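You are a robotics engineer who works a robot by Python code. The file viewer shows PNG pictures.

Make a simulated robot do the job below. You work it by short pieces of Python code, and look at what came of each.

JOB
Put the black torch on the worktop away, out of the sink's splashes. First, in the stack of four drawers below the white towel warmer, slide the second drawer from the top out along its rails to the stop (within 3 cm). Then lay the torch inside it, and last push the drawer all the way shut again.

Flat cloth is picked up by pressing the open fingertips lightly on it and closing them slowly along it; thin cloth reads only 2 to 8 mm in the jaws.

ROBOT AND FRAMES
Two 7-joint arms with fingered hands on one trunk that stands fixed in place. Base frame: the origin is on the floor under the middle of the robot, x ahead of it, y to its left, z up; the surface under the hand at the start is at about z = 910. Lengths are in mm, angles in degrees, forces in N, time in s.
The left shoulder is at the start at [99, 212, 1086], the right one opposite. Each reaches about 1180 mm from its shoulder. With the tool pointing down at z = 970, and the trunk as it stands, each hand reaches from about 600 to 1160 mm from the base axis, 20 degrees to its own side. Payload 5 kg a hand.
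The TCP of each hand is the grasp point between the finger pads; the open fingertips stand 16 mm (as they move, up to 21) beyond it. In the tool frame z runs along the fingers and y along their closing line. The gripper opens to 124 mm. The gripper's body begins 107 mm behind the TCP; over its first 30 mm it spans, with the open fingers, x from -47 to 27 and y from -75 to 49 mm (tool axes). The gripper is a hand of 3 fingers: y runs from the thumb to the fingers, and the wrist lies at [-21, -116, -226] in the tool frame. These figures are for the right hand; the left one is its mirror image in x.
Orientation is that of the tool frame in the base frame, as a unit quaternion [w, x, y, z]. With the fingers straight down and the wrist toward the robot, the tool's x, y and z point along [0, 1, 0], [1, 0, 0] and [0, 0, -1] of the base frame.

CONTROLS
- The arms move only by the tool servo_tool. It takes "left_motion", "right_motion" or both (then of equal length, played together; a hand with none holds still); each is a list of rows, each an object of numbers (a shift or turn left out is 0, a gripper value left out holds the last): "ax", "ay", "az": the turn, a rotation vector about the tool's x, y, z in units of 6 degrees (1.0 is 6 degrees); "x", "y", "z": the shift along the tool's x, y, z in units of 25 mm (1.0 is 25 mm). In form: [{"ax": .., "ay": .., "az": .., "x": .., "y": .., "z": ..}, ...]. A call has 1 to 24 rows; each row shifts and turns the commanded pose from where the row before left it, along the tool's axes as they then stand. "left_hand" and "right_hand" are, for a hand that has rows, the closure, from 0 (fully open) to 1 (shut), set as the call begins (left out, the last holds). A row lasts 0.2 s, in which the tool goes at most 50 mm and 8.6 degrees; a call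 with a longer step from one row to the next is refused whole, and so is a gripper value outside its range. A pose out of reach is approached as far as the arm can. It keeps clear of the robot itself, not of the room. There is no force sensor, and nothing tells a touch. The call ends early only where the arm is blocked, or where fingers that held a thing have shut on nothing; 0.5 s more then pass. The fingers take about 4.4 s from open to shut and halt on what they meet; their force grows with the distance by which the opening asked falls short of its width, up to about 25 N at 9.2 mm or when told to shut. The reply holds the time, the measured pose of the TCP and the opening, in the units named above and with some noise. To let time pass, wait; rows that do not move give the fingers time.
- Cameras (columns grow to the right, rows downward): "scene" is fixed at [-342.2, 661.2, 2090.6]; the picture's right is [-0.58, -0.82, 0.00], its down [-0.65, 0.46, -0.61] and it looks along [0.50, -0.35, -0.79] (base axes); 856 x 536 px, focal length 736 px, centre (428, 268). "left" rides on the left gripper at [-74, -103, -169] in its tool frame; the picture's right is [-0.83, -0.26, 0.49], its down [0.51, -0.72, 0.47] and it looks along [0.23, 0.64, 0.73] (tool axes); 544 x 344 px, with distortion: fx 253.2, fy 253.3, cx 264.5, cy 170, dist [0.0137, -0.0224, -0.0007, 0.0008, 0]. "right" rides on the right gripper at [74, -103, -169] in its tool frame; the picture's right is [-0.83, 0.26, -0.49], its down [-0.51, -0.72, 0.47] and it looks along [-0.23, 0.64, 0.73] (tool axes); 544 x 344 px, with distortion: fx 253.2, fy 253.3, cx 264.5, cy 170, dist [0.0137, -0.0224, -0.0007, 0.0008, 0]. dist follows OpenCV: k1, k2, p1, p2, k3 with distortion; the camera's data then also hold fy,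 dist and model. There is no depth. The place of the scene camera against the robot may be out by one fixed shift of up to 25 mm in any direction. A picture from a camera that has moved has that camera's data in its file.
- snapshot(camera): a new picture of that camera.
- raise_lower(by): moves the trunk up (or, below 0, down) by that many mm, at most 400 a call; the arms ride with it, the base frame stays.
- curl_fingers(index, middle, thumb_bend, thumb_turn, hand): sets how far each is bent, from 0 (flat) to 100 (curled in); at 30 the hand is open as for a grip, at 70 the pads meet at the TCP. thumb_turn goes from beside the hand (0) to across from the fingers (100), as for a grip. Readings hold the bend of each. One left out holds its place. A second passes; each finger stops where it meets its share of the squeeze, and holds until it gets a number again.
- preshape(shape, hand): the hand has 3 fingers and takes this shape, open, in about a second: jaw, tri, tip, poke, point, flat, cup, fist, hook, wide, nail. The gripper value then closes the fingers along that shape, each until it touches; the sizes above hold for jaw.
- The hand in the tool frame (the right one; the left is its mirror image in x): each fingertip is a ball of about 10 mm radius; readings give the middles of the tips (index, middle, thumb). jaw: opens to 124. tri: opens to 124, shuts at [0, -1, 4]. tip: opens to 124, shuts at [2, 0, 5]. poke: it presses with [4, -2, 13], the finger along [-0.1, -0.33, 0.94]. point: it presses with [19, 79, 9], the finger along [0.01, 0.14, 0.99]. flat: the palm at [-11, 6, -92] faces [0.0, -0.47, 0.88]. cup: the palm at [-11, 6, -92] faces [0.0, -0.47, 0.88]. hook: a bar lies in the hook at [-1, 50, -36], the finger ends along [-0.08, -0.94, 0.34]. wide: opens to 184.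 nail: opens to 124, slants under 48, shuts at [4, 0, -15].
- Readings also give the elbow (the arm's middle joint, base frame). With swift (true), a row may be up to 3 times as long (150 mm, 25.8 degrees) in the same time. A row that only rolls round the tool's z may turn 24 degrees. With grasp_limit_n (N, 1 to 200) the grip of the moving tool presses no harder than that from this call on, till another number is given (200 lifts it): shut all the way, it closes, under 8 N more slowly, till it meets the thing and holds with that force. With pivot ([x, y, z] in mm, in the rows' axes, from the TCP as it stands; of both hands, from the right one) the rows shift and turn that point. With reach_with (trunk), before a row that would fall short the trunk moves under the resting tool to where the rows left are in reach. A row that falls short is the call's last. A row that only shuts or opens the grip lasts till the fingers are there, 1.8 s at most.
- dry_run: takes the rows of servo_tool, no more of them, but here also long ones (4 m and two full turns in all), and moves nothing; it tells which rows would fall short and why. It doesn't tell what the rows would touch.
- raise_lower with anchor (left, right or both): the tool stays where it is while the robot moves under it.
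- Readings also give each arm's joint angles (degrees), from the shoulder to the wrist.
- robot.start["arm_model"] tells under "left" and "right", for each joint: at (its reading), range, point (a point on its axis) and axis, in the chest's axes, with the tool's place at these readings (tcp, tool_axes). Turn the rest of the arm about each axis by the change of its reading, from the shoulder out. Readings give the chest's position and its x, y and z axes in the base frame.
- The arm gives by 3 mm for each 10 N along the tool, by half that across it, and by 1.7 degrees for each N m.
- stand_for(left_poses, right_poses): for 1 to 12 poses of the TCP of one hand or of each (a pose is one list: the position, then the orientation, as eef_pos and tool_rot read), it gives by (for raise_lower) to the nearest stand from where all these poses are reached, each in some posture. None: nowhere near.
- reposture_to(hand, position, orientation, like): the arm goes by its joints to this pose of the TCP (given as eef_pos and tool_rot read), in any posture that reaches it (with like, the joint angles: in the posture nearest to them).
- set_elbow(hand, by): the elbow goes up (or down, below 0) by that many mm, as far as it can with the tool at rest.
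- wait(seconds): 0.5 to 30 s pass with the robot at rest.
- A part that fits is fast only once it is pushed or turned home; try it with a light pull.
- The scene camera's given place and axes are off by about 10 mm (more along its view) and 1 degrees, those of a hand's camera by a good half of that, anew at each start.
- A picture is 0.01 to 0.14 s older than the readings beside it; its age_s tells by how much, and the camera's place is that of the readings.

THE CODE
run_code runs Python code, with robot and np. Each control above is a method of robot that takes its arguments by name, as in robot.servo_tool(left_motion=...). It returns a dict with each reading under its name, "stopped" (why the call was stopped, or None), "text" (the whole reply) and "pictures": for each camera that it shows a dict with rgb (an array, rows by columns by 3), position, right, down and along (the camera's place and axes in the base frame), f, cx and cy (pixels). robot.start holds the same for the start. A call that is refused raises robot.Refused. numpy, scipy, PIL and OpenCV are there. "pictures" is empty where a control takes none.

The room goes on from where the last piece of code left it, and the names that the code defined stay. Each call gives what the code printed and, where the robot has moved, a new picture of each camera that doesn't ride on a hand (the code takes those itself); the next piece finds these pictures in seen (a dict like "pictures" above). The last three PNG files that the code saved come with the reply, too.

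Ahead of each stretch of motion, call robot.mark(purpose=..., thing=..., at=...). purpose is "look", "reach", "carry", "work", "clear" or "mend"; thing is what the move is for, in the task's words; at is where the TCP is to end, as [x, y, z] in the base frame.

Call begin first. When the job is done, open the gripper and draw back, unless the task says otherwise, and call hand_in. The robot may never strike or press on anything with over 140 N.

Request:
begin()

```text
The code runs in /workdir/runs/start0.
time_s: 0.0
left_eef_pos: [517.1, 476.8, 1115.8]
left_tool_rot: [0.0, 0.707, 0.707, 0.0]
left_finger_gap: 123.5
left_shape: jaw
left_bend: [30.0, 30.0, 30.0, 97.0]
left_fingertips: [[-9.2, 70.9, 4.4], [15.8, 70.9, 5.1], [0.1, -71.9, 2.5]]
left_joint angles: [32.3, 83.6, 47.0, 125.2, 89.5, -97.7, 30.6]
left_elbow: [119.3, 688.7, 1058.1]
right_eef_pos: [646.1, 35.6, 1154.0]
right_tool_rot: [0.0, 0.708, 0.707, 0.0]
right_finger_gap: 123.7
right_shape: jaw
right_bend: [30.0, 30.0, 30.0, 97.0]
right_fingertips: [[9.1, 70.9, 3.4], [-15.3, 72.0, 5.1], [0.3, -72.9, 2.1]]
right_joint angles: [137.3, 25.0, -63.2, 113.0, -107.0, 112.1, -100.9]
right_elbow: [534.5, -386.4, 1188.9]
trunk travel left (down, up): [-275.0, 289.0]
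chest position: [82.9, 0.2, 1097.4]
chest axes: [[0.8072, 0.0, -0.5902], [0.0, 1.0, 0.0], [0.5902, 0.0, 0.8072]]
at 0 s; pictures: scene
```

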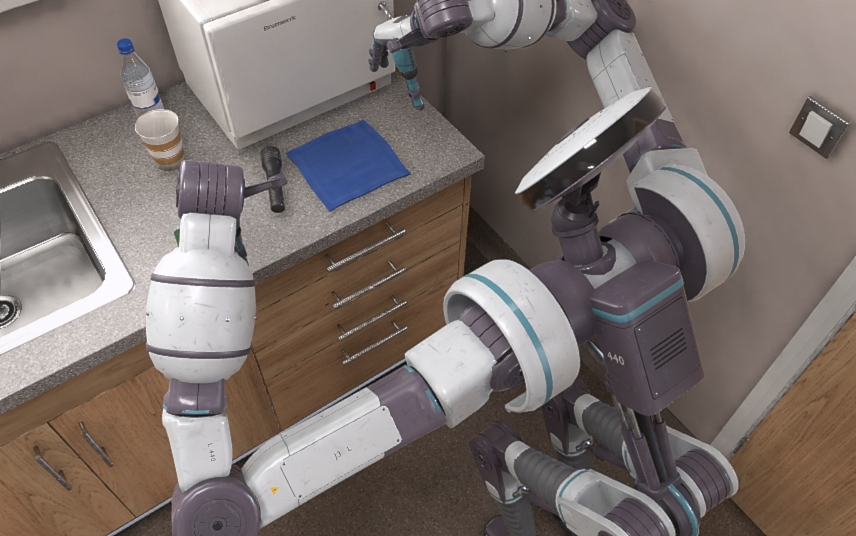

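```python
from PIL import Image
import cv2
print(robot.start.keys())
print(robot.start['arm_model'])
P={}
for c in ['scene','left','right']:
    r=robot.snapshot(camera=c)
    p=r['pictures'][c]; P[c]=p
    print(c,{k:v for k,v in p.items() if k!='rgb'})
    im=Image.fromarray(p['rgb']); s=2
    im.resize((im.width*s,im.height*s),Image.LANCZOS).save(c+'.png')
```

```text
dict_keys(['stopped', 'text', 'time_s', 'left_eef_pos', 'left_tool_rot', 'left_finger_gap', 'left_shape', 'left_bend', 'left_fingertips', 'left_joint angles', 'left_elbow', 'right_eef_pos', 'right_tool_rot', 'right_finger_gap', 'right_shape', 'right_bend', 'right_fingertips', 'right_joint angles', 'right_elbow', 'trunk travel left (down, up)', 'chest position', 'chest axes', 'pictures', 'arm_model'])
{'left': {'at': [32.32, 83.56, 47.01, 125.17, 89.45, -97.68, 30.64], 'range': [[-66.0, 170.0], [-23.0, 147.0], [-147.0, 147.0], [2.0, 144.0], [-164.0, 164.0], [-115.0, 115.0], [-172.0, 172.0]], 'point': [[20.0, 127.9, 0.0], [20.0, 211.7, 0.0], [28.6, 354.3, -13.6], [55.4, 690.1, -10.2], [77.8, 649.5, 128.1], [113.5, 497.8, 384.7], [166.2, 497.8, 368.8]], 'axis': [[0.0, -1.0, 0.0], [0.8451, 0.0, 0.5347], [-0.0599, -0.9937, 0.0947], [0.9804, -0.0764, -0.1815], [-0.1189, 0.5053, -0.8547], [-0.1477, -0.8603, -0.488], [-0.9572, 0.0001, 0.2895]], 'slides': [False, False, False, False, False, False, False], 'tcp': [340.1, 476.4, 271.0], 'tool_axes': [[0.0002, 1.0, 0.0002], [0.8072, -0.0003, 0.5902], [0.5902, 0.0, -0.8072]]}, 'right': {'at': [137.26, 24.98, -63.17, 113.02, -106.98, 112.14, -100.88], 'range': [[-66.0, 170.0], [-23.0, 147.0], [-147.0, 147.0], [2.0, 144.0], [-164.0, 164.0], [-115.0, 115.0], [-172.0, 172.0]], 'point': [[20.0, -128.0, 0.0], [20.0, -211.7, 0.0], [108.3, -272.4, 95.5], [311.6, -384.8, 339.4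], [287.0, -258.8, 408.6], [193.9, 14.3, 491.6], [246.5, 14.3, 475.7]], 'axis': [[0.0, -1.0, 0.0], [0.7344, 0.0, -0.6787], [0.6152, -0.4224, 0.6657], [-0.7847, -0.4091, 0.4657], [-0.3102, 0.9096, 0.2764], [-0.2841, 0.1887, -0.94], [0.9572, 0.0, -0.2893]], 'slides': [False, False, False, False, False, False, False], 'tcp': [420.5, 35.7, 378.0], 'tool_axes': [[-0.0001, 1.0, 0.0], [0.8071, 0.0001, 0.5904], [0.5904, 0.0, -0.8071]]}}
scene {'position': array([-342.2,  661.2, 2090.6]), 'right': array([-0.5788, -0.8155,  0.    ]), 'down': array([-0.6453,  0.4581, -0.6113]), 'along': array([ 0.4985, -0.3538, -0.7914]), 'f': 736.3, 'cx': 428.0, 'cy': 268.0, 'age_s': 0.057}
left {'position': array([ 415.5,  402.1, 1284.7]), 'right': array([-0.2618, -0.8294, -0.4935]), 'down': array([-0.7202,  0.5083, -0.4721]), 'along': array([ 0.6424,  0.2319, -0.7304]), 'f': 253.2, 'cx': 264.5, 'cy': 170.0, 'fy': 253.3, 'dist': array([ 0.0137, -0.0224, -0.0007,  0.0008,  0.    ]), 'model': 'radial', 'age_s': 0.032}
right {'position': array([ 543.2,  108.6, 1322.9]), 'right': array([ 0.262 , -0.8298,  0.4927]), 'down': array([-0.7207, -0.5077, -0.4719]), 'along': array([ 0.6418, -0.2314, -0.7311]), 'f': 253.2, 'cx': 264.5, 'cy': 170.0, 'fy': 253.3, 'dist': array([ 0.0137, -0.0224, -0.0007,  0.0008,  0.    ]), 'model': 'radial', 'age_s': 0.032}
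at 0 s; pictures: scene.png, left.png, right.png
```

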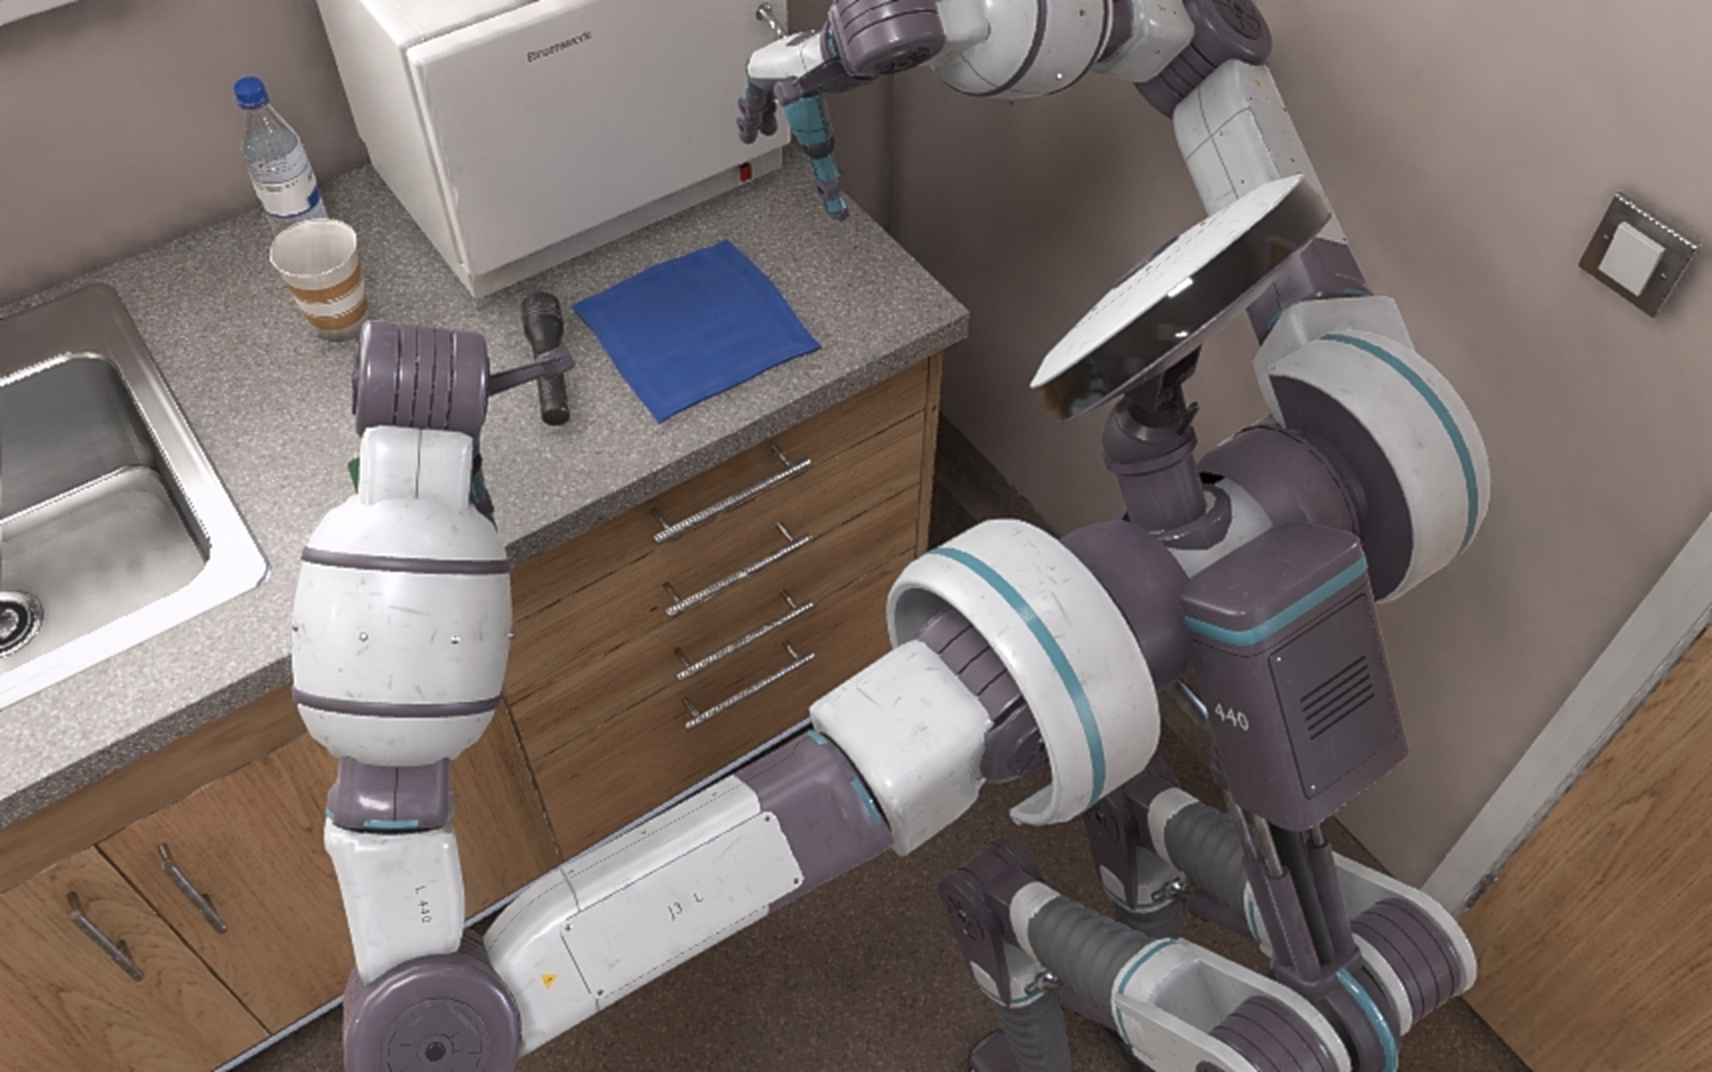

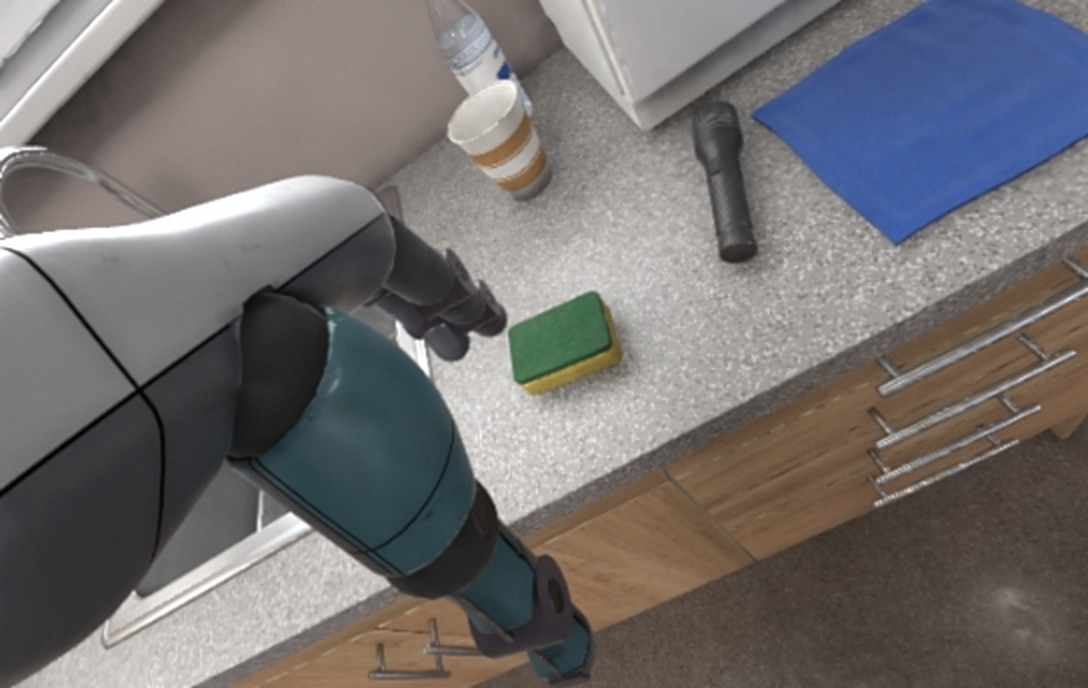

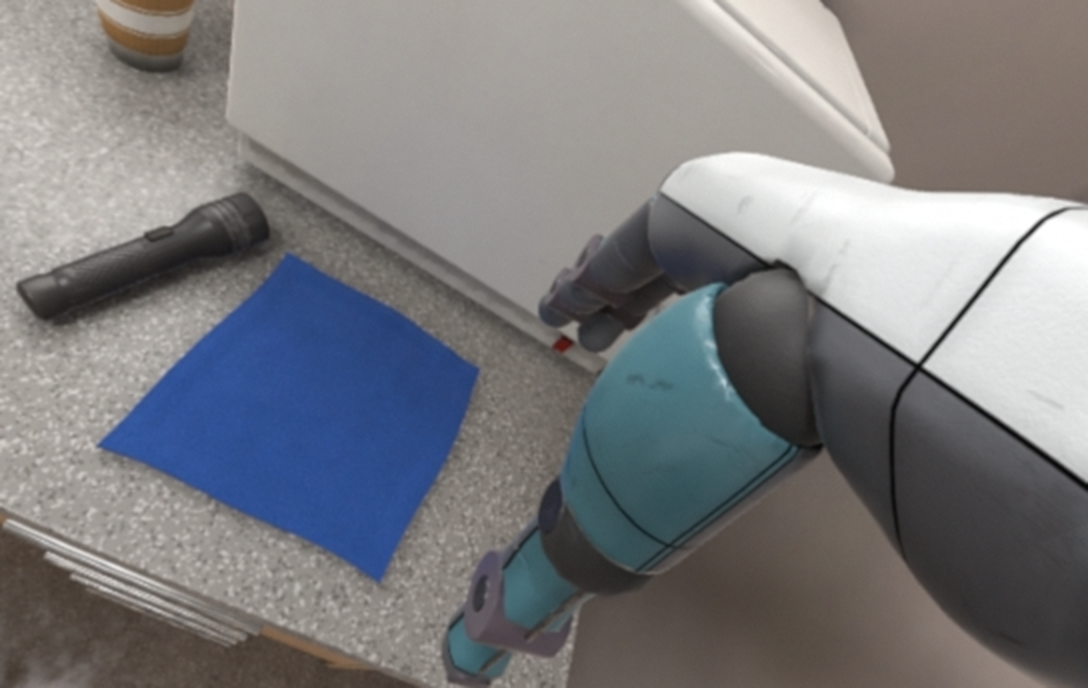

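```python
from scipy.spatial.transform import Rotation as Rot
np.set_printoptions(precision=1,suppress=True,linewidth=160)
def ray(p,u,v):
    if 'dist' in p:
        K=np.array([[p['f'],0,p['cx']],[0,p['fy'],p['cy']],[0,0,1]])
        x,y=cv2.undistortPoints(np.array([[[u,v]]],float),K,np.array(p['dist'],float))[0,0]
    else:
        x=(u-p['cx'])/p['f'];y=(v-p['cy'])/p['f']
    d=x*p['right']+y*p['down']+p['along']
    return np.array(p['position'],float),d/np.linalg.norm(d)
def onplane(p,u,v,val,ax=2):
    o,d=ray(p,u,v); return o+d*(val-o[ax])/d[ax]
def tri(*obs):
    A=np.zeros((3,3));b=np.zeros(3);rs=[]
    for p,u,v in obs:
        o,d=ray(p,u,v);M=np.eye(3)-np.outer(d,d);A+=M;b+=M@o;rs.append((o,M))
    X=np.linalg.solve(A,b)
    return X,[round(float(np.linalg.norm(M@(X-o))),1) for o,M in rs]
def proj(p,X):
    X=np.atleast_2d(np.array(X,float))-p['position']
    c=np.c_[X@p['right'],X@p['down'],X@p['along']]
    if 'dist' in p:
        K=np.array([[p['f'],0,p['cx']],[0,p['fy'],p['cy']],[0,0,1]])
        return cv2.projectPoints(c,np.zeros(3),np.zeros(3),K,np.array(p['dist'],float))[0][:,0]
    return np.c_[c[:,0]/c[:,2]*p['f']+p['cx'],c[:,1]/c[:,2]*p['f']+p['cy']]
from PIL import ImageDraw
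def crop(p,u0,v0,u1,v1,s,name,step=10,marks=None,gain=1.0):
    a=np.clip(p['rgb'][v0:v1,u0:u1].astype(float)*gain,0,255).astype(np.uint8)
    im=Image.fromarray(a).resize(((u1-u0)*s,(v1-v0)*s),Image.BICUBIC)
    d=ImageDraw.Draw(im)
    for u in range(-(-u0//step)*step,u1,step):
        x=(u-u0+.5)*s; d.line([x,0,x,8],fill='yellow'); d.text((x+2,8),str(u),fill='yellow')
    for v in range(-(-v0//step)*step,v1,step):
        y=(v-v0+.5)*s; d.line([0,y,8,y],fill='yellow'); d.text((10,y-5),str(v),fill='yellow')
    if marks is not None:
        for u,v in marks:
            x=(u-u0+.5)*s;y=(v-v0+.5)*s
            d.line([x-5,y,x+5,y],fill='red');d.line([x,y-5,x,y+5],fill='red')
    im.save(name)
crop(P['scene'],310,210,430,380,7,'a.png')
crop(P['left'],420,110,544,270,7,'b.png')
crop(P['right'],0,80,200,344,5,'c.png')
```

```text
at 0 s; pictures: a.png, b.png, c.png
```

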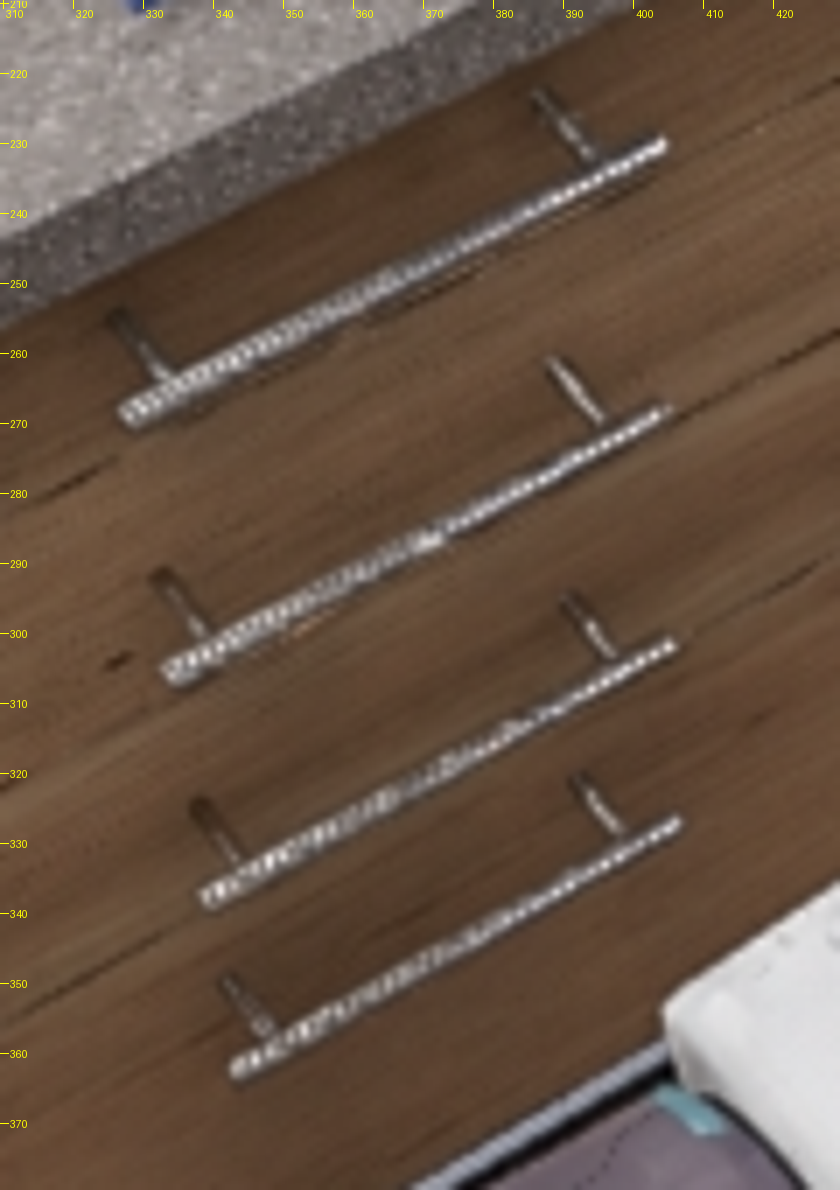

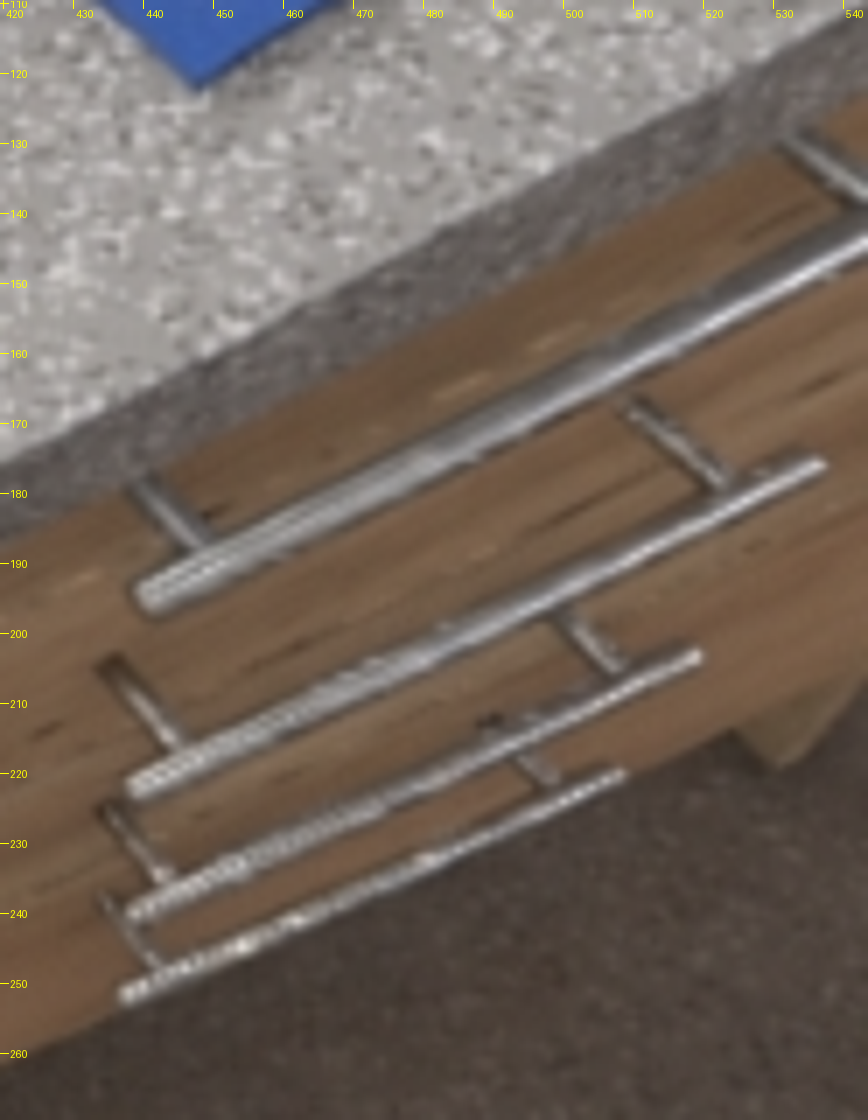

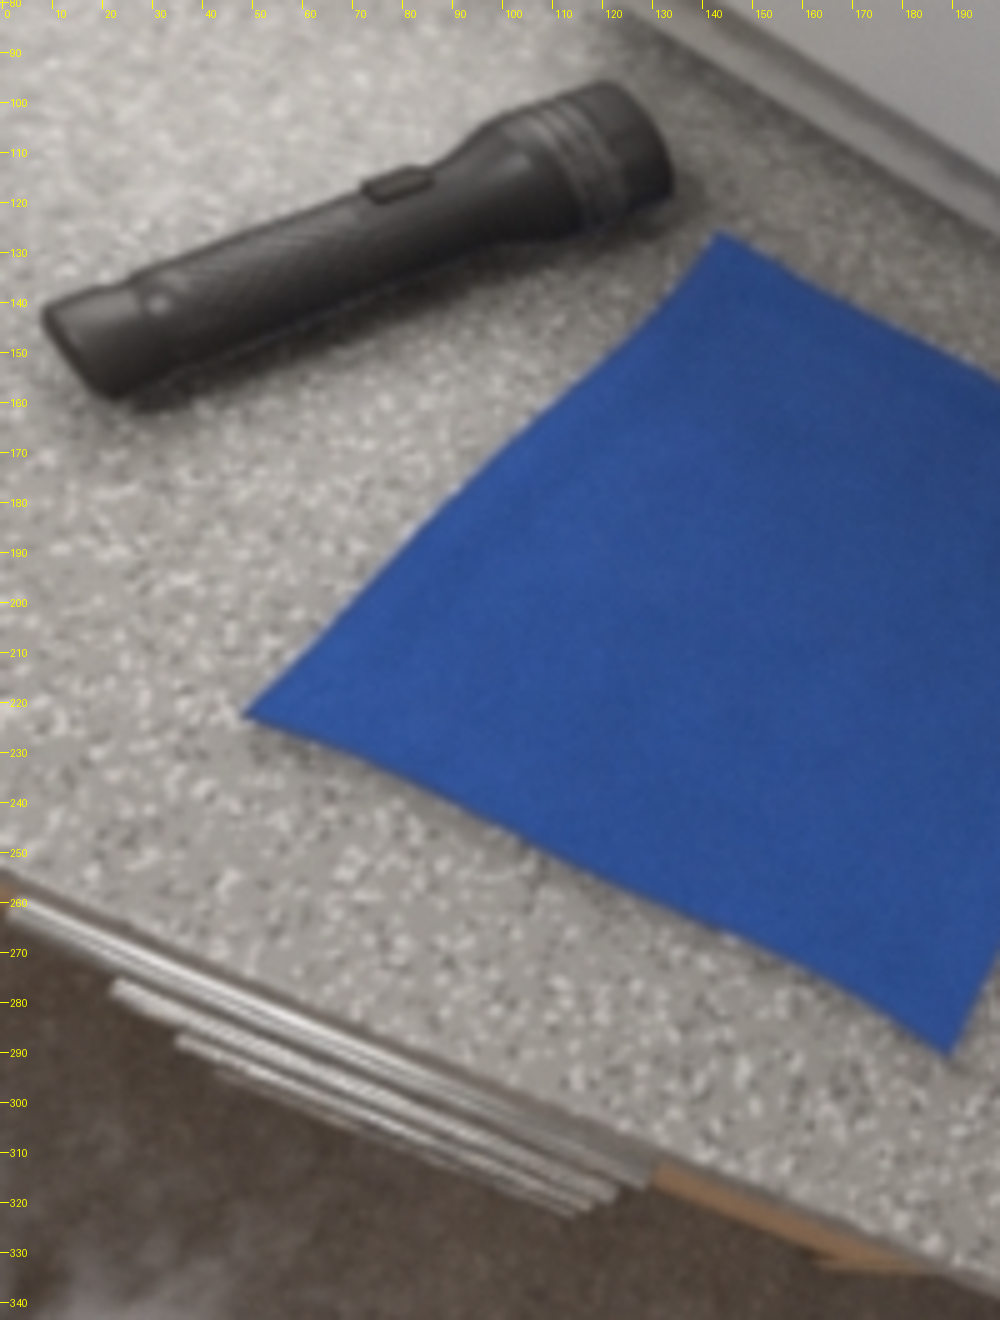

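```python
S,L,R=P['scene'],P['left'],P['right']
pts={
'h1L':[(S,327.5,269),(L,439.5,195),(R,1,260)],
'h2L':[(S,333.5,306),(L,438,222.3),(R,22,277)],
'h3L':[(S,338.5,338),(L,437.7,240.2),(R,35,287.5)],
'h4L':[(S,342.8,362.5),(L,436.7,252),(R,43,294)],
'h1R':[(S,404.7,230),(R,130,316)],
'h2R':[(S,405.3,267.8),(L,537.3,175.5),(R,123,319)],
'h3R':[(S,406,301.5),(L,519.7,203),(R,118,321)],
'h4R':[(S,406.7,327),(L,508.7,220),(R,115,323)],
'p2L':[(S,332.3,291.3),(L,435,204)],
'p2R':[(S,388,260.8),(L,508.7,167)],
'p3L':[(S,337.8,324.3),(L,434.5,224.5)],
'clothNL':[(S,330,210.5),(L,447.8,122.5),(R,48,222.5)],
'clothFL':[(S,286.5,153),(L,376,56.7),(R,143.5,125.7)],
'clothNR':[(S,410,173),(R,189.3,291)],
'clothFR':[(S,363,119.7),(R,239.5,184)],
'tail':[(S,277.7,208),(L,368.5,126),(R,14,151)],
}
for k,o in pts.items():
    print(k,tri(*o), tri(*o[1:]) if len(o)==3 else '')
for nm,p,us in [('S',S,[(484,156),(256,272),(0,398),(310,244),(378,210)]),('L',L,[(420,176),(540,112),(270,255)]),('R',R,[(0,253),(130,310),(200,334)])]:
    print(nm,[onplane(p,u,v,910) for u,v in us])
crop(P['scene'],230,120,330,230,9,'a.png')
crop(P['left'],310,30,410,140,9,'b.png')
```

```text
h1L (array([580.2, 276.1, 818.1]), [4.1, 5.1, 2.6]) (array([581. , 277.9, 807.4]), [1.5, 1.5])
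h2L (array([580.6, 276.3, 676.6]), [4.0, 5.7, 4.3]) (array([581.7, 277.8, 660.4]), [2.7, 2.7])
h3L (array([580.5, 276.5, 538.9]), [3.7, 5.2, 5.6]) (array([581.4, 277.2, 519. ]), [3.2, 3.2])
h4L (array([580.2, 277.1, 419.8]), [4.2, 6.7, 6.9]) (array([581.6, 278.1, 390.5]), [4.2, 4.2])
h1R (array([576.6,  75. , 822.1]), [1.0, 1.0]) 
h2R (array([580.1,  77. , 670.9]), [5.9, 6.9, 2.4]) (array([581.2,  75.3, 654.2]), [2.0, 2.0])
h3R (array([580.2,  78.5, 531.1]), [5.0, 6.6, 2.7]) (array([581.6,  76.3, 511.1]), [2.2, 2.2])
h4R (array([579.6,  79.2, 412.9]), [4.5, 7.0, 4.1]) (array([581.2,  76.2, 387.2]), [3.1, 3.1])
p2L (array([607.6, 264.6, 699.1]), [3.8, 3.8]) 
p2R (array([617.4, 104.5, 680. ]), [6.8, 6.8]) 
p3L (array([610.6, 264.1, 555.9]), [3.7, 3.7]) 
clothNL (array([629.1, 228.8, 928. ]), [7.7, 7.8, 2.5]) (array([630.9, 231.3, 916.3]), [1.5, 1.5])
clothFL (array([832.2, 221.4, 929.7]), [9.7, 7.7, 2.6]) (array([836.6, 224.3, 919.2]), [0.0, 0.0])
clothNR (array([618.5,  29.1, 942.4]), [1.2, 1.2]) 
clothFR (array([800.3,  30.7, 965.5]), [1.6, 1.6]) 
tail (array([686.2, 317.1, 940.8]), [7.4, 6.2, 4.4]) (array([688.1, 320.1, 930.5]), [1.8, 1.8])
S [array([ 592. , -159.5,  910. ]), array([594. , 422.3, 910. ]), array([604.3, 925.2, 910. ]), array([594.8, 296.9, 910. ]), array([592.8, 129.9, 910. ])]
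L [array([582.4, 307.5, 910. ]), array([582.5, 144.1, 910. ]), array([580.1, 562.3, 910. ])]
R [array([578.4, 249.8, 910. ]), array([577.1,  85.3, 910. ]), array([581.6, -15.2, 910. ])]
at 0 s; pictures: a.png, b.png
```

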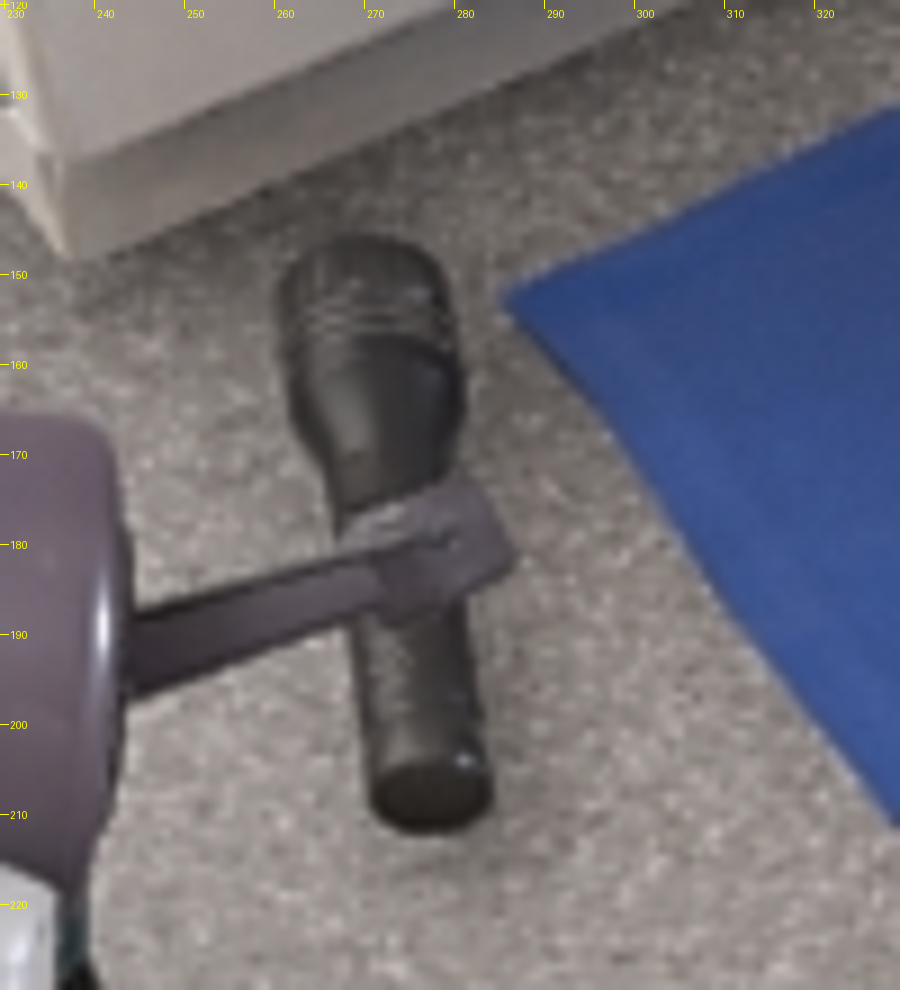

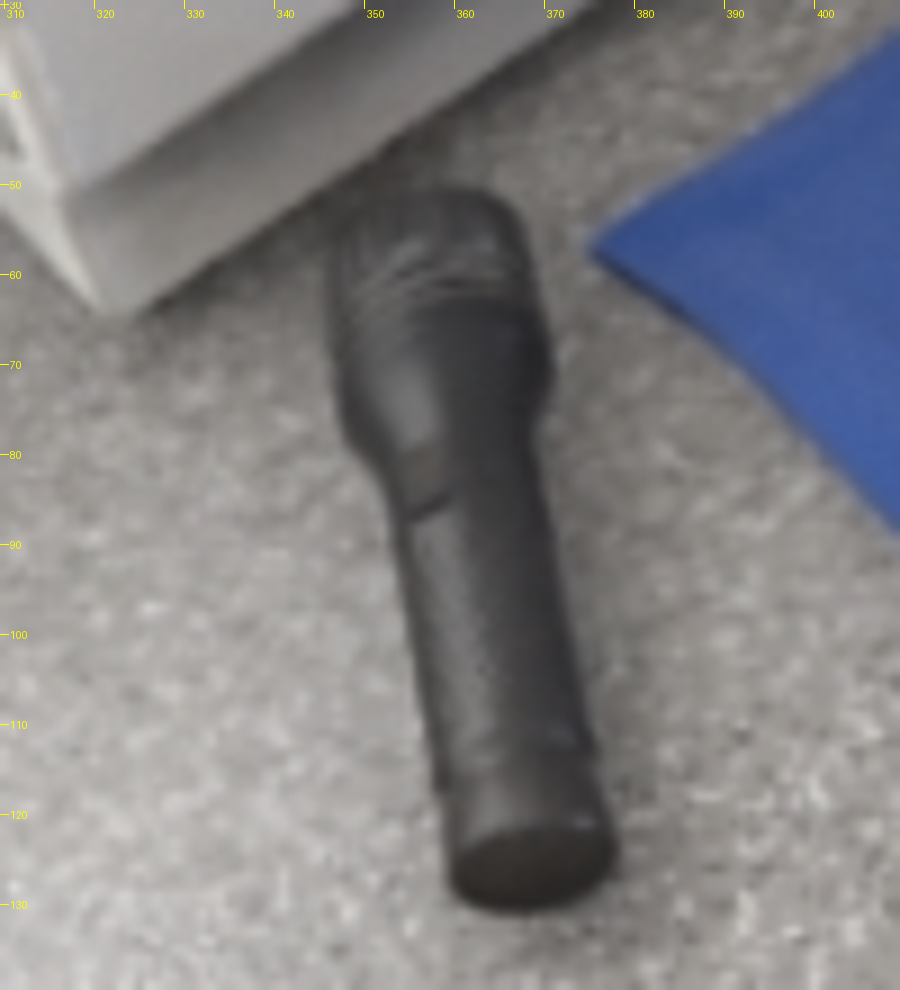

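```python
st=robot.start
def Rq(q): return Rot.from_quat([q[1],q[2],q[3],q[0]]).as_matrix()
def qR(M):
    q=Rot.from_matrix(M).as_quat(); return [q[3],q[0],q[1],q[2]]
def tips(r,h): return np.array(r[h+'_eef_pos'])+np.array(r[h+'_fingertips'])@Rq(r[h+'_tool_rot']).T
print(proj(S,tips(st,'right')),proj(S,L['position']),proj(S,R['position']))
print(proj(L,tips(st,'left')),proj(R,tips(st,'right')))
crop(S,355,10,445,125,9,'a.png',marks=np.r_[proj(S,tips(st,'right')),proj(S,R['position'])])
crop(L,190,110,320,344,5,'b.png',marks=proj(L,tips(st,'left')))
crop(R,200,110,330,344,5,'c.png',marks=proj(R,tips(st,'right')))
def sym(a,b):
    o1,d1=ray(S,*a);o2,d2=ray(S,*b);m=np.array([1,-1,1]);o2=o2*m;d2=d2*m
    t=np.linalg.lstsq(np.c_[d1,-d2],o2-o1,rcond=None)[0]
    return o1+t[0]*d1,o2+t[1]*d2
print('knee',sym((487,430),(560,388)))
print('hip',sym((640,508),(712,460)))
print('thigh',sym((520,452),(590,408)))
print('drawer edges',onplane(S,253,349,614,0),onplane(S,462,205,614,0),onplane(S,279,430,614,0),onplane(L,333,236,614,0),onplane(L,377,281,614,0))
print('wall',onplane(S,183,84,910),onplane(L,280,25,910),'warmer',onplane(S,237,148.5,910),onplane(L,322,65,910),onplane(R,121,80,910))
```

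```text
[[373.5  74.6]
 [383.4  70.7]
 [417.6 110.8]] [[276.9 191.5]] [[391.4  57.8]]
[[250.5 160.8]
 [230.9 173.8]
 [287.7 323. ]] [[278.3 158.5]
 [297.1 170.9]
 [239.2 321. ]]
knee (array([196.2, 108.5, 483.3]), array([181.7, 108.4, 478.5]))
hip (array([-183.4,   87.2,  796. ]), array([-196.4,   87. ,  794.5]))
thigh (array([ 92.4, 101.5, 541.8]), array([ 82.5, 101.4, 539.1]))
drawer edges [614.  475.8 637.6] [ 614.  -120.2  749.5] [614.  483.6 221.4] [614.  474.5 775.1] [614.  483.7 198.7]
wall [1233.5  297.2  910. ] [1207.1  319.3  910. ] warmer [942.8 291.8 910. ] [925.6 306.1 910. ] [910.1 313.7 910. ]
at 0 s; pictures: a.png, b.png, c.png
```

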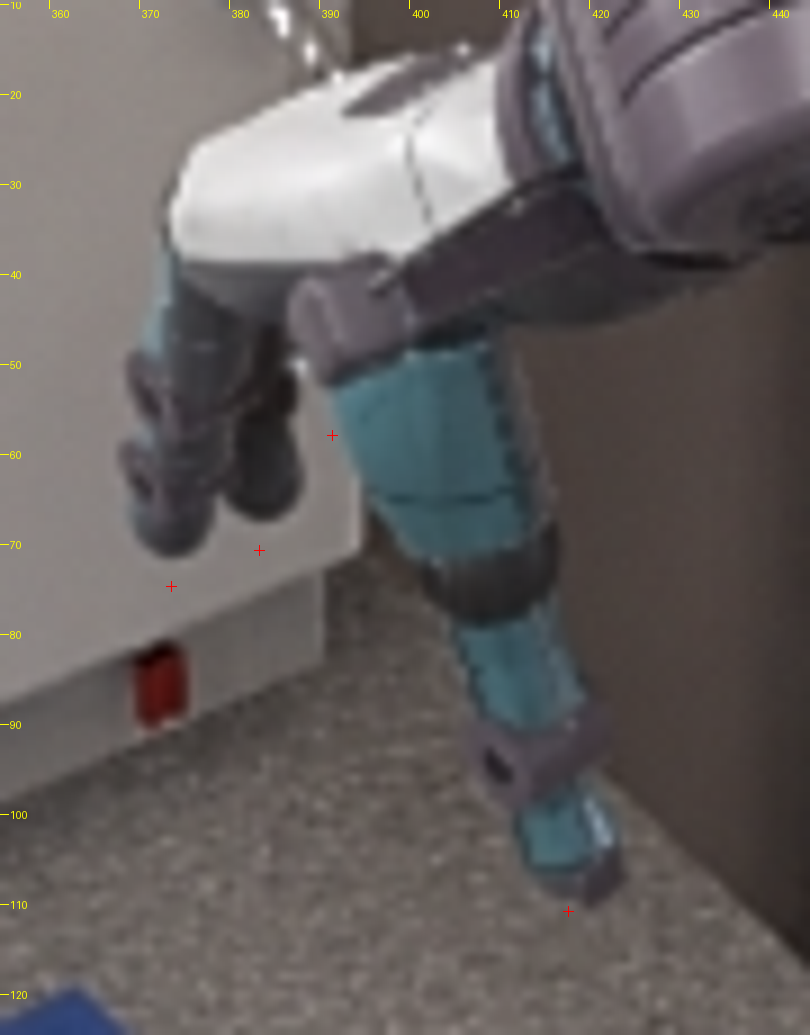

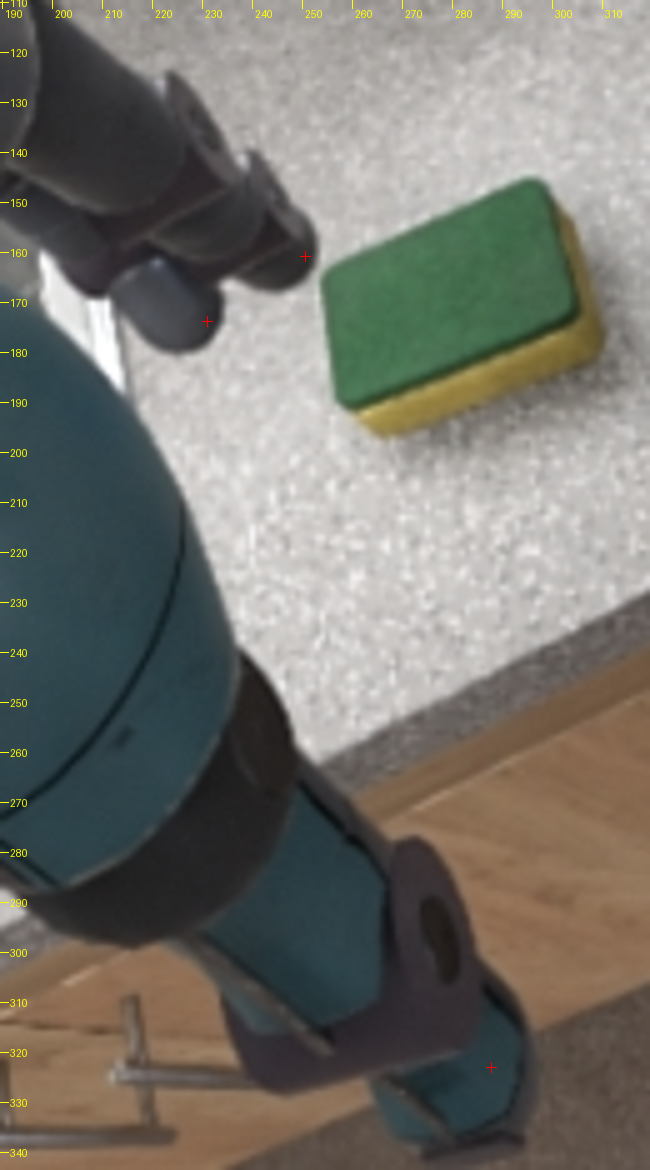

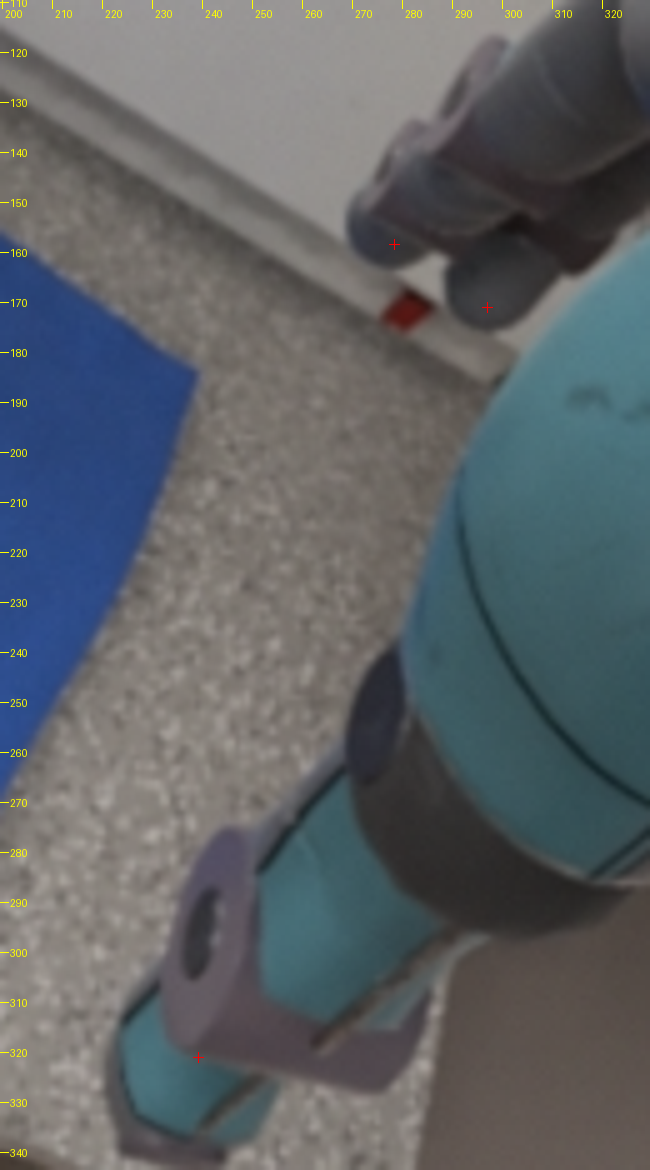

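```python
from scipy.optimize import least_squares
def corr(p,c):
    M=np.c_[p['right'],p['down'],p['along']]
    q=dict(p); q['position']=p['position']+M@c[:3]
    M2=M@Rot.from_rotvec(np.radians(c[3:])).as_matrix()
    q['right'],q['down'],q['along']=M2.T
    return q
S['cam']=0;L['cam']=1;R['cam']=2
pts['red']=[(S,372.3,85.5),(R,280.7,171.8)]
pts['warmer']=[(S,237,148.5),(L,322,65),(R,121,80)]
pts['sw']=[(L,356.7,82),(R,79,116)]
known=[(S,tips(st,'right'),[(373.5,66.7),(383.8,63),(418,105.3)],[1,1,1]),
       (L,tips(st,'left'),[(245,159),(225,171.5),(281,323)],[1.5,1.5,3]),
       (R,tips(st,'right'),[(277.5,154.5),(297,166.8),(237,323)],[1.5,1.5,3])]
def BA():
    names=list(pts)
    X0=np.array([tri(*pts[k])[0] for k in names])
    def res(v):
        C=v[:18].reshape(3,6);X=dict(zip(names,v[18:].reshape(-1,3)))
        r=[C[0,:3]/15,C[0,3:]/0.7,C[1:,:3].ravel()/3.5,C[1:,3:].ravel()/0.4]
        for k in names:
            for p,u,w in pts[k]: r.append((proj(corr(p,C[p['cam']]),X[k])[0]-[u,w])/0.8)
        for p,T,uv,sg in known: r.append(((proj(corr(p,C[p['cam']]),T)-uv)/np.array(sg)[:,None]).ravel())
        for i in '1234': r.append([(X['h'+i+'L'][2]-X['h'+i+'R'][2])/0.5])
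        for i in '134':
            for s in 'LR': r.append((X['h'+i+s][:2]-X['h2'+s][:2])/0.5)
        r.append([(X['p2L'][2]-X['h2L'][2]),(X['p2R'][2]-X['h2L'][2]),X['p3L'][2]-X['h3L'][2]])
        zs=np.array([X[k][2] for k in names if k.startswith('cloth')])
        r.append((zs-zs.mean())/2); r.append([(zs.mean()-913)/5])
        return np.concatenate(r)
    s=least_squares(res,np.r_[np.zeros(18),X0.ravel()],loss='soft_l1',f_scale=2)
    return s.x[:18].reshape(3,6),dict(zip(names,s.x[18:].reshape(-1,3))),s
C,X,s=BA()
print(np.round(C,2).tolist(),s.cost)
for k in X: print(k,X[k])
Sc,Lc,Rc=[corr(p,C[p['cam']]) for p in (S,L,R)]
for nm,p,us in [('S',Sc,[(484,156),(256,272),(0,398),(310,244),(378,210)]),('L',Lc,[(420,176),(540,112),(270,255)]),('R',Rc,[(0,253),(130,310),(200,334)])]:
    print(nm,[onplane(p,u,v,910) for u,v in us])
print('seams',[onplane(Sc,u,v,614,0) for u,v in [(318,279),(425,222),(425,258),(312,322),(425,291),(312,354)]])
print('head',tri((Sc,269.5,151),(Lc,357,56),(Rc,127,108)))
```

```text
[[-1.84, -2.54, 3.65, -0.55, 0.18, -0.66], [3.88, 0.97, 0.93, -0.13, 0.29, -0.07], [0.37, 2.86, 4.73, -0.15, 0.18, 0.13]] 14.529130542751343
h1L [581.1 273.3 797.9]
h2L [581.1 273.1 652. ]
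h3L [581.1 273.1 507.6]
h4L [581.1 273.1 383.9]
h1R [579.2  70.9 797.8]
h2R [579.3  70.9 652. ]
h3R [579.4  71.  507.6]
h4R [579.3  70.9 383.9]
p2L [618.7 253.6 652.1]
p2R [619.8  94.6 652.1]
p3L [618.7 253.9 507.6]
clothNL [630.8 226.5 912. ]
clothFL [837.4 218.9 912.9]
clothNR [625.   21.4 912.7]
clothFR [834.1  14.7 912.3]
tail [689.3 315.9 923.9]
red [890.3 -48.9 946. ]
warmer [905.9 304.7 916.3]
sw [772.8 287.4 943.5]
S [array([ 577.4, -148.2,  910. ]), array([574.3, 428. , 910. ]), array([580. , 925.2, 910. ]), array([576.2, 304. , 910. ]), array([575.7, 138.5, 910. ])]
L [array([578.2, 304.3, 910. ]), array([578.5, 142. , 910. ]), array([575.6, 556.4, 910. ])]
R [array([579.7, 244.5, 910. ]), array([577.7,  82. , 910. ]), array([581.7, -17.5, 910. ])]
seams [array([614. , 285.8, 731.9]), array([614. , -11.6, 735.3]), array([614. , -12.7, 592.7]), array([614. , 321.3, 583. ]), array([614. , -13.8, 444.9]), array([614. , 339.2, 448.1])]
head (array([838.8, 253.1, 936.7]), [1.8, 1.8, 1.8])
at 0 s; pictures: none, as the robot has not moved
```

```python
from scipy.spatial.transform import Slerp
def rows_from(poses):
    out=[]
    for (p0,R0),(p1,R1) in zip(poses[:-1],poses[1:]):
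        d=R0.T@(p1-p0)/25; a=np.degrees(Rot.from_matrix(R0.T@R1).as_rotvec())/6
        out.append(dict(x=float(d[0]),y=float(d[1]),z=float(d[2]),ax=float(a[0]),ay=float(a[1]),az=float(a[2])))
    return out
def pose(r,h): return np.array(r[h+'_eef_pos'],float),Rq(r[h+'_tool_rot'])
def Rh(a,psi):
    a=np.radians(a); z=np.array([np.cos(a),0,-np.sin(a)]); y=np.array([np.sin(a),0,np.cos(a)])
    return np.c_[np.cross(y,z),y,z]@Rot.from_euler('y',-psi,degrees=True).as_matrix()
for a,psi in [(45,0),(45,15),(35,15),(40,25)]:
    M=Rh(a,psi); g=np.array([580,205,652.])
    ps=[pose(st,'left'),(g+[-90,0,40],M),(g,M)]+[(g-[t,0,0],M) for t in (100,200,250,300,350,400,450)]
    r=robot.dry_run(left_motion=rows_from(ps))
    print(a,psi,g+M@[21,-116,-226],r['text'])
print(r.keys())
```

```text
45 0 [338.2 226.  729.8] left hand would fall short: row 1, 2, 3, 4, 5, 6, 7, 8, 9 (row 1: joint 4 at its end (1 is at the shoulder); short by 376.0 mm and 34.0 degrees; another posture of the arm reaches the last pose; with reach_with the robot looks for a place from which the rows are in reach)
left fingertips at the last pose, as now bent (base frame): [[183.0, 196.0, 700.0], [184.0, 221.0, 699.0], [80.0, 205.0, 600.0]]
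45 15 [347.5 283.8 720.5] left hand would fall short: row 1, 2, 3, 4, 5, 6, 7, 8, 9 (row 1: joint 4 at its end (1 is at the shoulder); short by 363.0 mm and 34.0 degrees; another posture of the arm reaches the last pose; with reach_with the robot looks for a place from which the rows are in reach)
left fingertips at the last pose, as now bent (base frame): [[181.0, 195.0, 701.0], [186.0, 219.0, 696.0], [80.0, 204.0, 600.0]]
35 15 [339.1 283.8 679.1] left hand would fall short: row 1, 2, 3, 4, 5, 6, 7, 8, 9 (row 1: joint 4 at its end (1 is at the shoulder); short by 372.0 mm and 42.0 degrees; another posture of the arm reaches the last pose; with reach_with the robot looks for a place from which the rows are in reach)
left fingertips at the last pose, as now bent (base frame): [[172.0, 195.0, 709.0], [178.0, 219.0, 705.0], [90.0, 204.0, 592.0]]
40 25 [355.3 319.5 689.1] left hand would fall short: row 1, 2, 3, 4, 5, 6, 7, 8, 9 (row 1: joint 4 at its end (1 is at the shoulder); short by 356.0 mm and 39.0 degrees; another posture of the arm reaches the last pose; with reach_with the robot looks for a place from which the rows are in reach)
left fingertips at the last pose, as now bent (base frame): [[176.0, 195.0, 707.0], [185.0, 217.0, 699.0], [85.0, 204.0, 596.0]]
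dict_keys(['stopped', 'text', 'left hand would fall short', 'left fingertips at the last pose, as now bent (base frame)', 'pictures'])
at 0 s; pictures: scene
```

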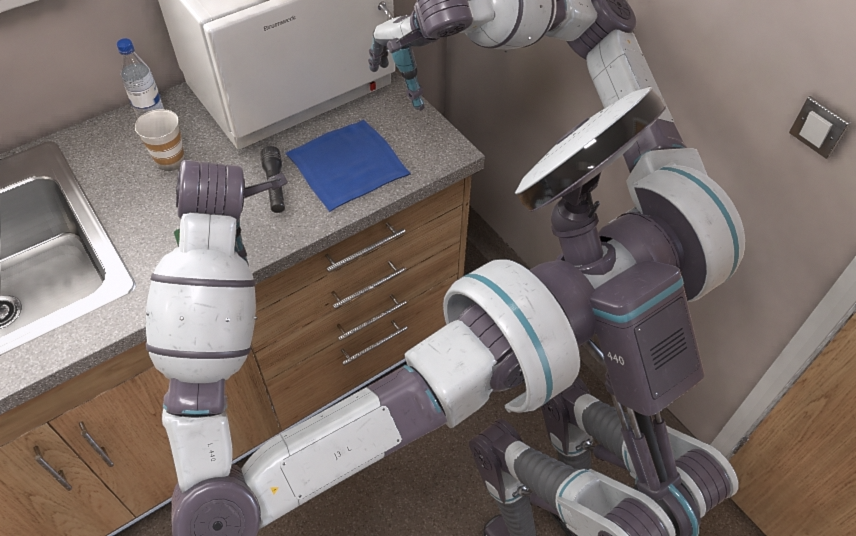

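```python
AM=st['arm_model']
def fk(h,q,r=st):
    m=AM[h];T=np.eye(4);Ps=[]
    for i in range(7):
        p=np.array(m['point'][i]);a=np.array(m['axis'][i]);a/=np.linalg.norm(a)
        Ps.append(T[:3,:3]@p+T[:3,3])
        Rm=Rot.from_rotvec(a*np.radians(q[i]-m['at'][i])).as_matrix()
        A=np.eye(4);A[:3,:3]=Rm;A[:3,3]=p-Rm@p;T=T@A
    Cx=np.array(r['chest axes']).T;c=np.array(r['chest position'])
    return c+Cx@(T[:3,:3]@m['tcp']+T[:3,3]),Cx@T[:3,:3]@np.array(m['tool_axes']).T,c+np.array(Ps)@Cx.T
print(fk('left',st['left_joint angles']))
def bez(ctrl,R0,R1,n=None,step=45,rstep=8,rspan=(0,1),ease=True):
    ctrl=np.array(ctrl,float);t=np.linspace(0,1,400)[:,None]
    from math import comb
    k=len(ctrl)-1
    c=sum(comb(k,i)*t**i*(1-t)**(k-i)*ctrl[i] for i in range(k+1))
    sl=np.r_[0,np.cumsum(np.linalg.norm(np.diff(c,axis=0),axis=1))]
    sp=Slerp([0,1],Rot.from_matrix([R0,R1]))
    for m in ([n] if n else range(1,60)):
        w=np.ones(m)
        if ease and m>=4: w[0]=.55;w[-1]=.4;w[-2]=.8
        u=np.r_[0,np.cumsum(w)]/w.sum()
        ps=[(np.array([np.interp(x*sl[-1],sl,c[:,j]) for j in range(3)]),sp(np.clip((x-rspan[0])/(rspan[1]-rspan[0]),0,1)).as_matrix()) for x in u]
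        rw=rows_from(ps)
        if max(np.linalg.norm([r['x'],r['y'],r['z']]) for r in rw)*25<=step and max(np.linalg.norm([r['ax'],r['ay'],r['az']]) for r in rw)*6<=rstep: break
    return ps
p0,R0=pose(st,'left')
for a,psi in [(45,0),(45,15),(35,15),(40,25)]:
    M=Rh(a,psi); g=np.array([580,205,652.])
    ps=bez([p0,[470,520,850],[420,330,720],g+[-80,10,40]],R0,M,n=8)+[(g,M)]+[(g-[t,0,0],M) for t in (100,200,250,300,350,400,450)]
    r=robot.dry_run(left_motion=rows_from(ps))
    print(a,psi,[round(np.linalg.norm(p+m@[21,-116,-226]-[99,212,1086])) for p,m in ps],r['text'])
```

```text
(array([ 517.1,  476.3, 1115.2]), array([[ 0.,  1., -0.],
       [ 1., -0.,  0.],
       [ 0., -0., -1.]]), array([[  99. ,  128.1, 1085.6],
       [  99. ,  211.9, 1085.6],
       [  98. ,  354.5, 1069.6],
       [ 121.6,  690.3, 1056.8],
       [ 221.4,  649.6, 1155.1],
       [ 401.6,  497.6, 1340.9],
       [ 434.7,  497.6, 1296.9]]))
45 0 [488, 452, 390, 336, 299, 287, 304, 335, 355, 429, 383, 359, 357, 362, 373, 391, 414] left hand would fall short: row 3, 4, 5, 6, 7, 8, 9, 10, 11, 12, 13, 14, 15, 16 (row 3: joint 4 at its end (1 is at the shoulder); short by 32.0 mm and 3.0 degrees; another posture of the arm reaches the last pose; with reach_with the robot looks for a place from which the rows are in reach)
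left fingertips at the last pose, as now bent (base frame): [[183.0, 196.0, 699.0], [184.0, 221.0, 699.0], [81.0, 205.0, 600.0]]
45 15 [488, 455, 401, 357, 329, 320, 334, 359, 376, 448, 401, 376, 372, 376, 386, 402, 424] left hand would fall short: row 4, 5, 6, 7, 8, 9, 10, 11, 12, 13, 14, 15, 16 (row 4: joint 4 at its end (1 is at the shoulder); short by 74.0 mm and 7.0 degrees; another posture of the arm reaches the last pose; with reach_with the robot looks for a place from which the rows are in reach)
left fingertips at the last pose, as now bent (base frame): [[181.0, 195.0, 701.0], [186.0, 219.0, 696.0], [80.0, 204.0, 600.0]]
35 15 [488, 453, 395, 352, 328, 330, 355, 388, 409, 478, 436, 415, 413, 418, 428, 443, 463] left hand would fall short: row 4, 5, 6, 7, 8, 9, 10, 11, 12, 13, 14, 15, 16 (row 4: joint 4 at its end (1 is at the shoulder); short by 84.0 mm and 8.0 degrees; another posture of the arm reaches the last pose; with reach_with the robot looks for a place from which the rows are in reach)
left fingertips at the last pose, as now bent (base frame): [[172.0, 195.0, 709.0], [178.0, 219.0, 705.0], [90.0, 204.0, 592.0]]
40 25 [488, 457, 407, 370, 350, 350, 369, 397, 415, 485, 440, 415, 411, 414, 422, 436, 455] left hand would fall short: row 4, 5, 6, 7 (row 4: joint 4 at its end (1 is at the shoulder); short by 21.0 mm and 2.0 degrees; another posture of the arm reaches the last pose; with reach_with the robot looks for a place from which the rows are in reach)
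left fingertips at the last pose, as now bent (base frame): [[176.0, 195.0, 706.0], [185.0, 217.0, 699.0], [86.0, 204.0, 596.0]]
at 0 s; pictures: scene
```

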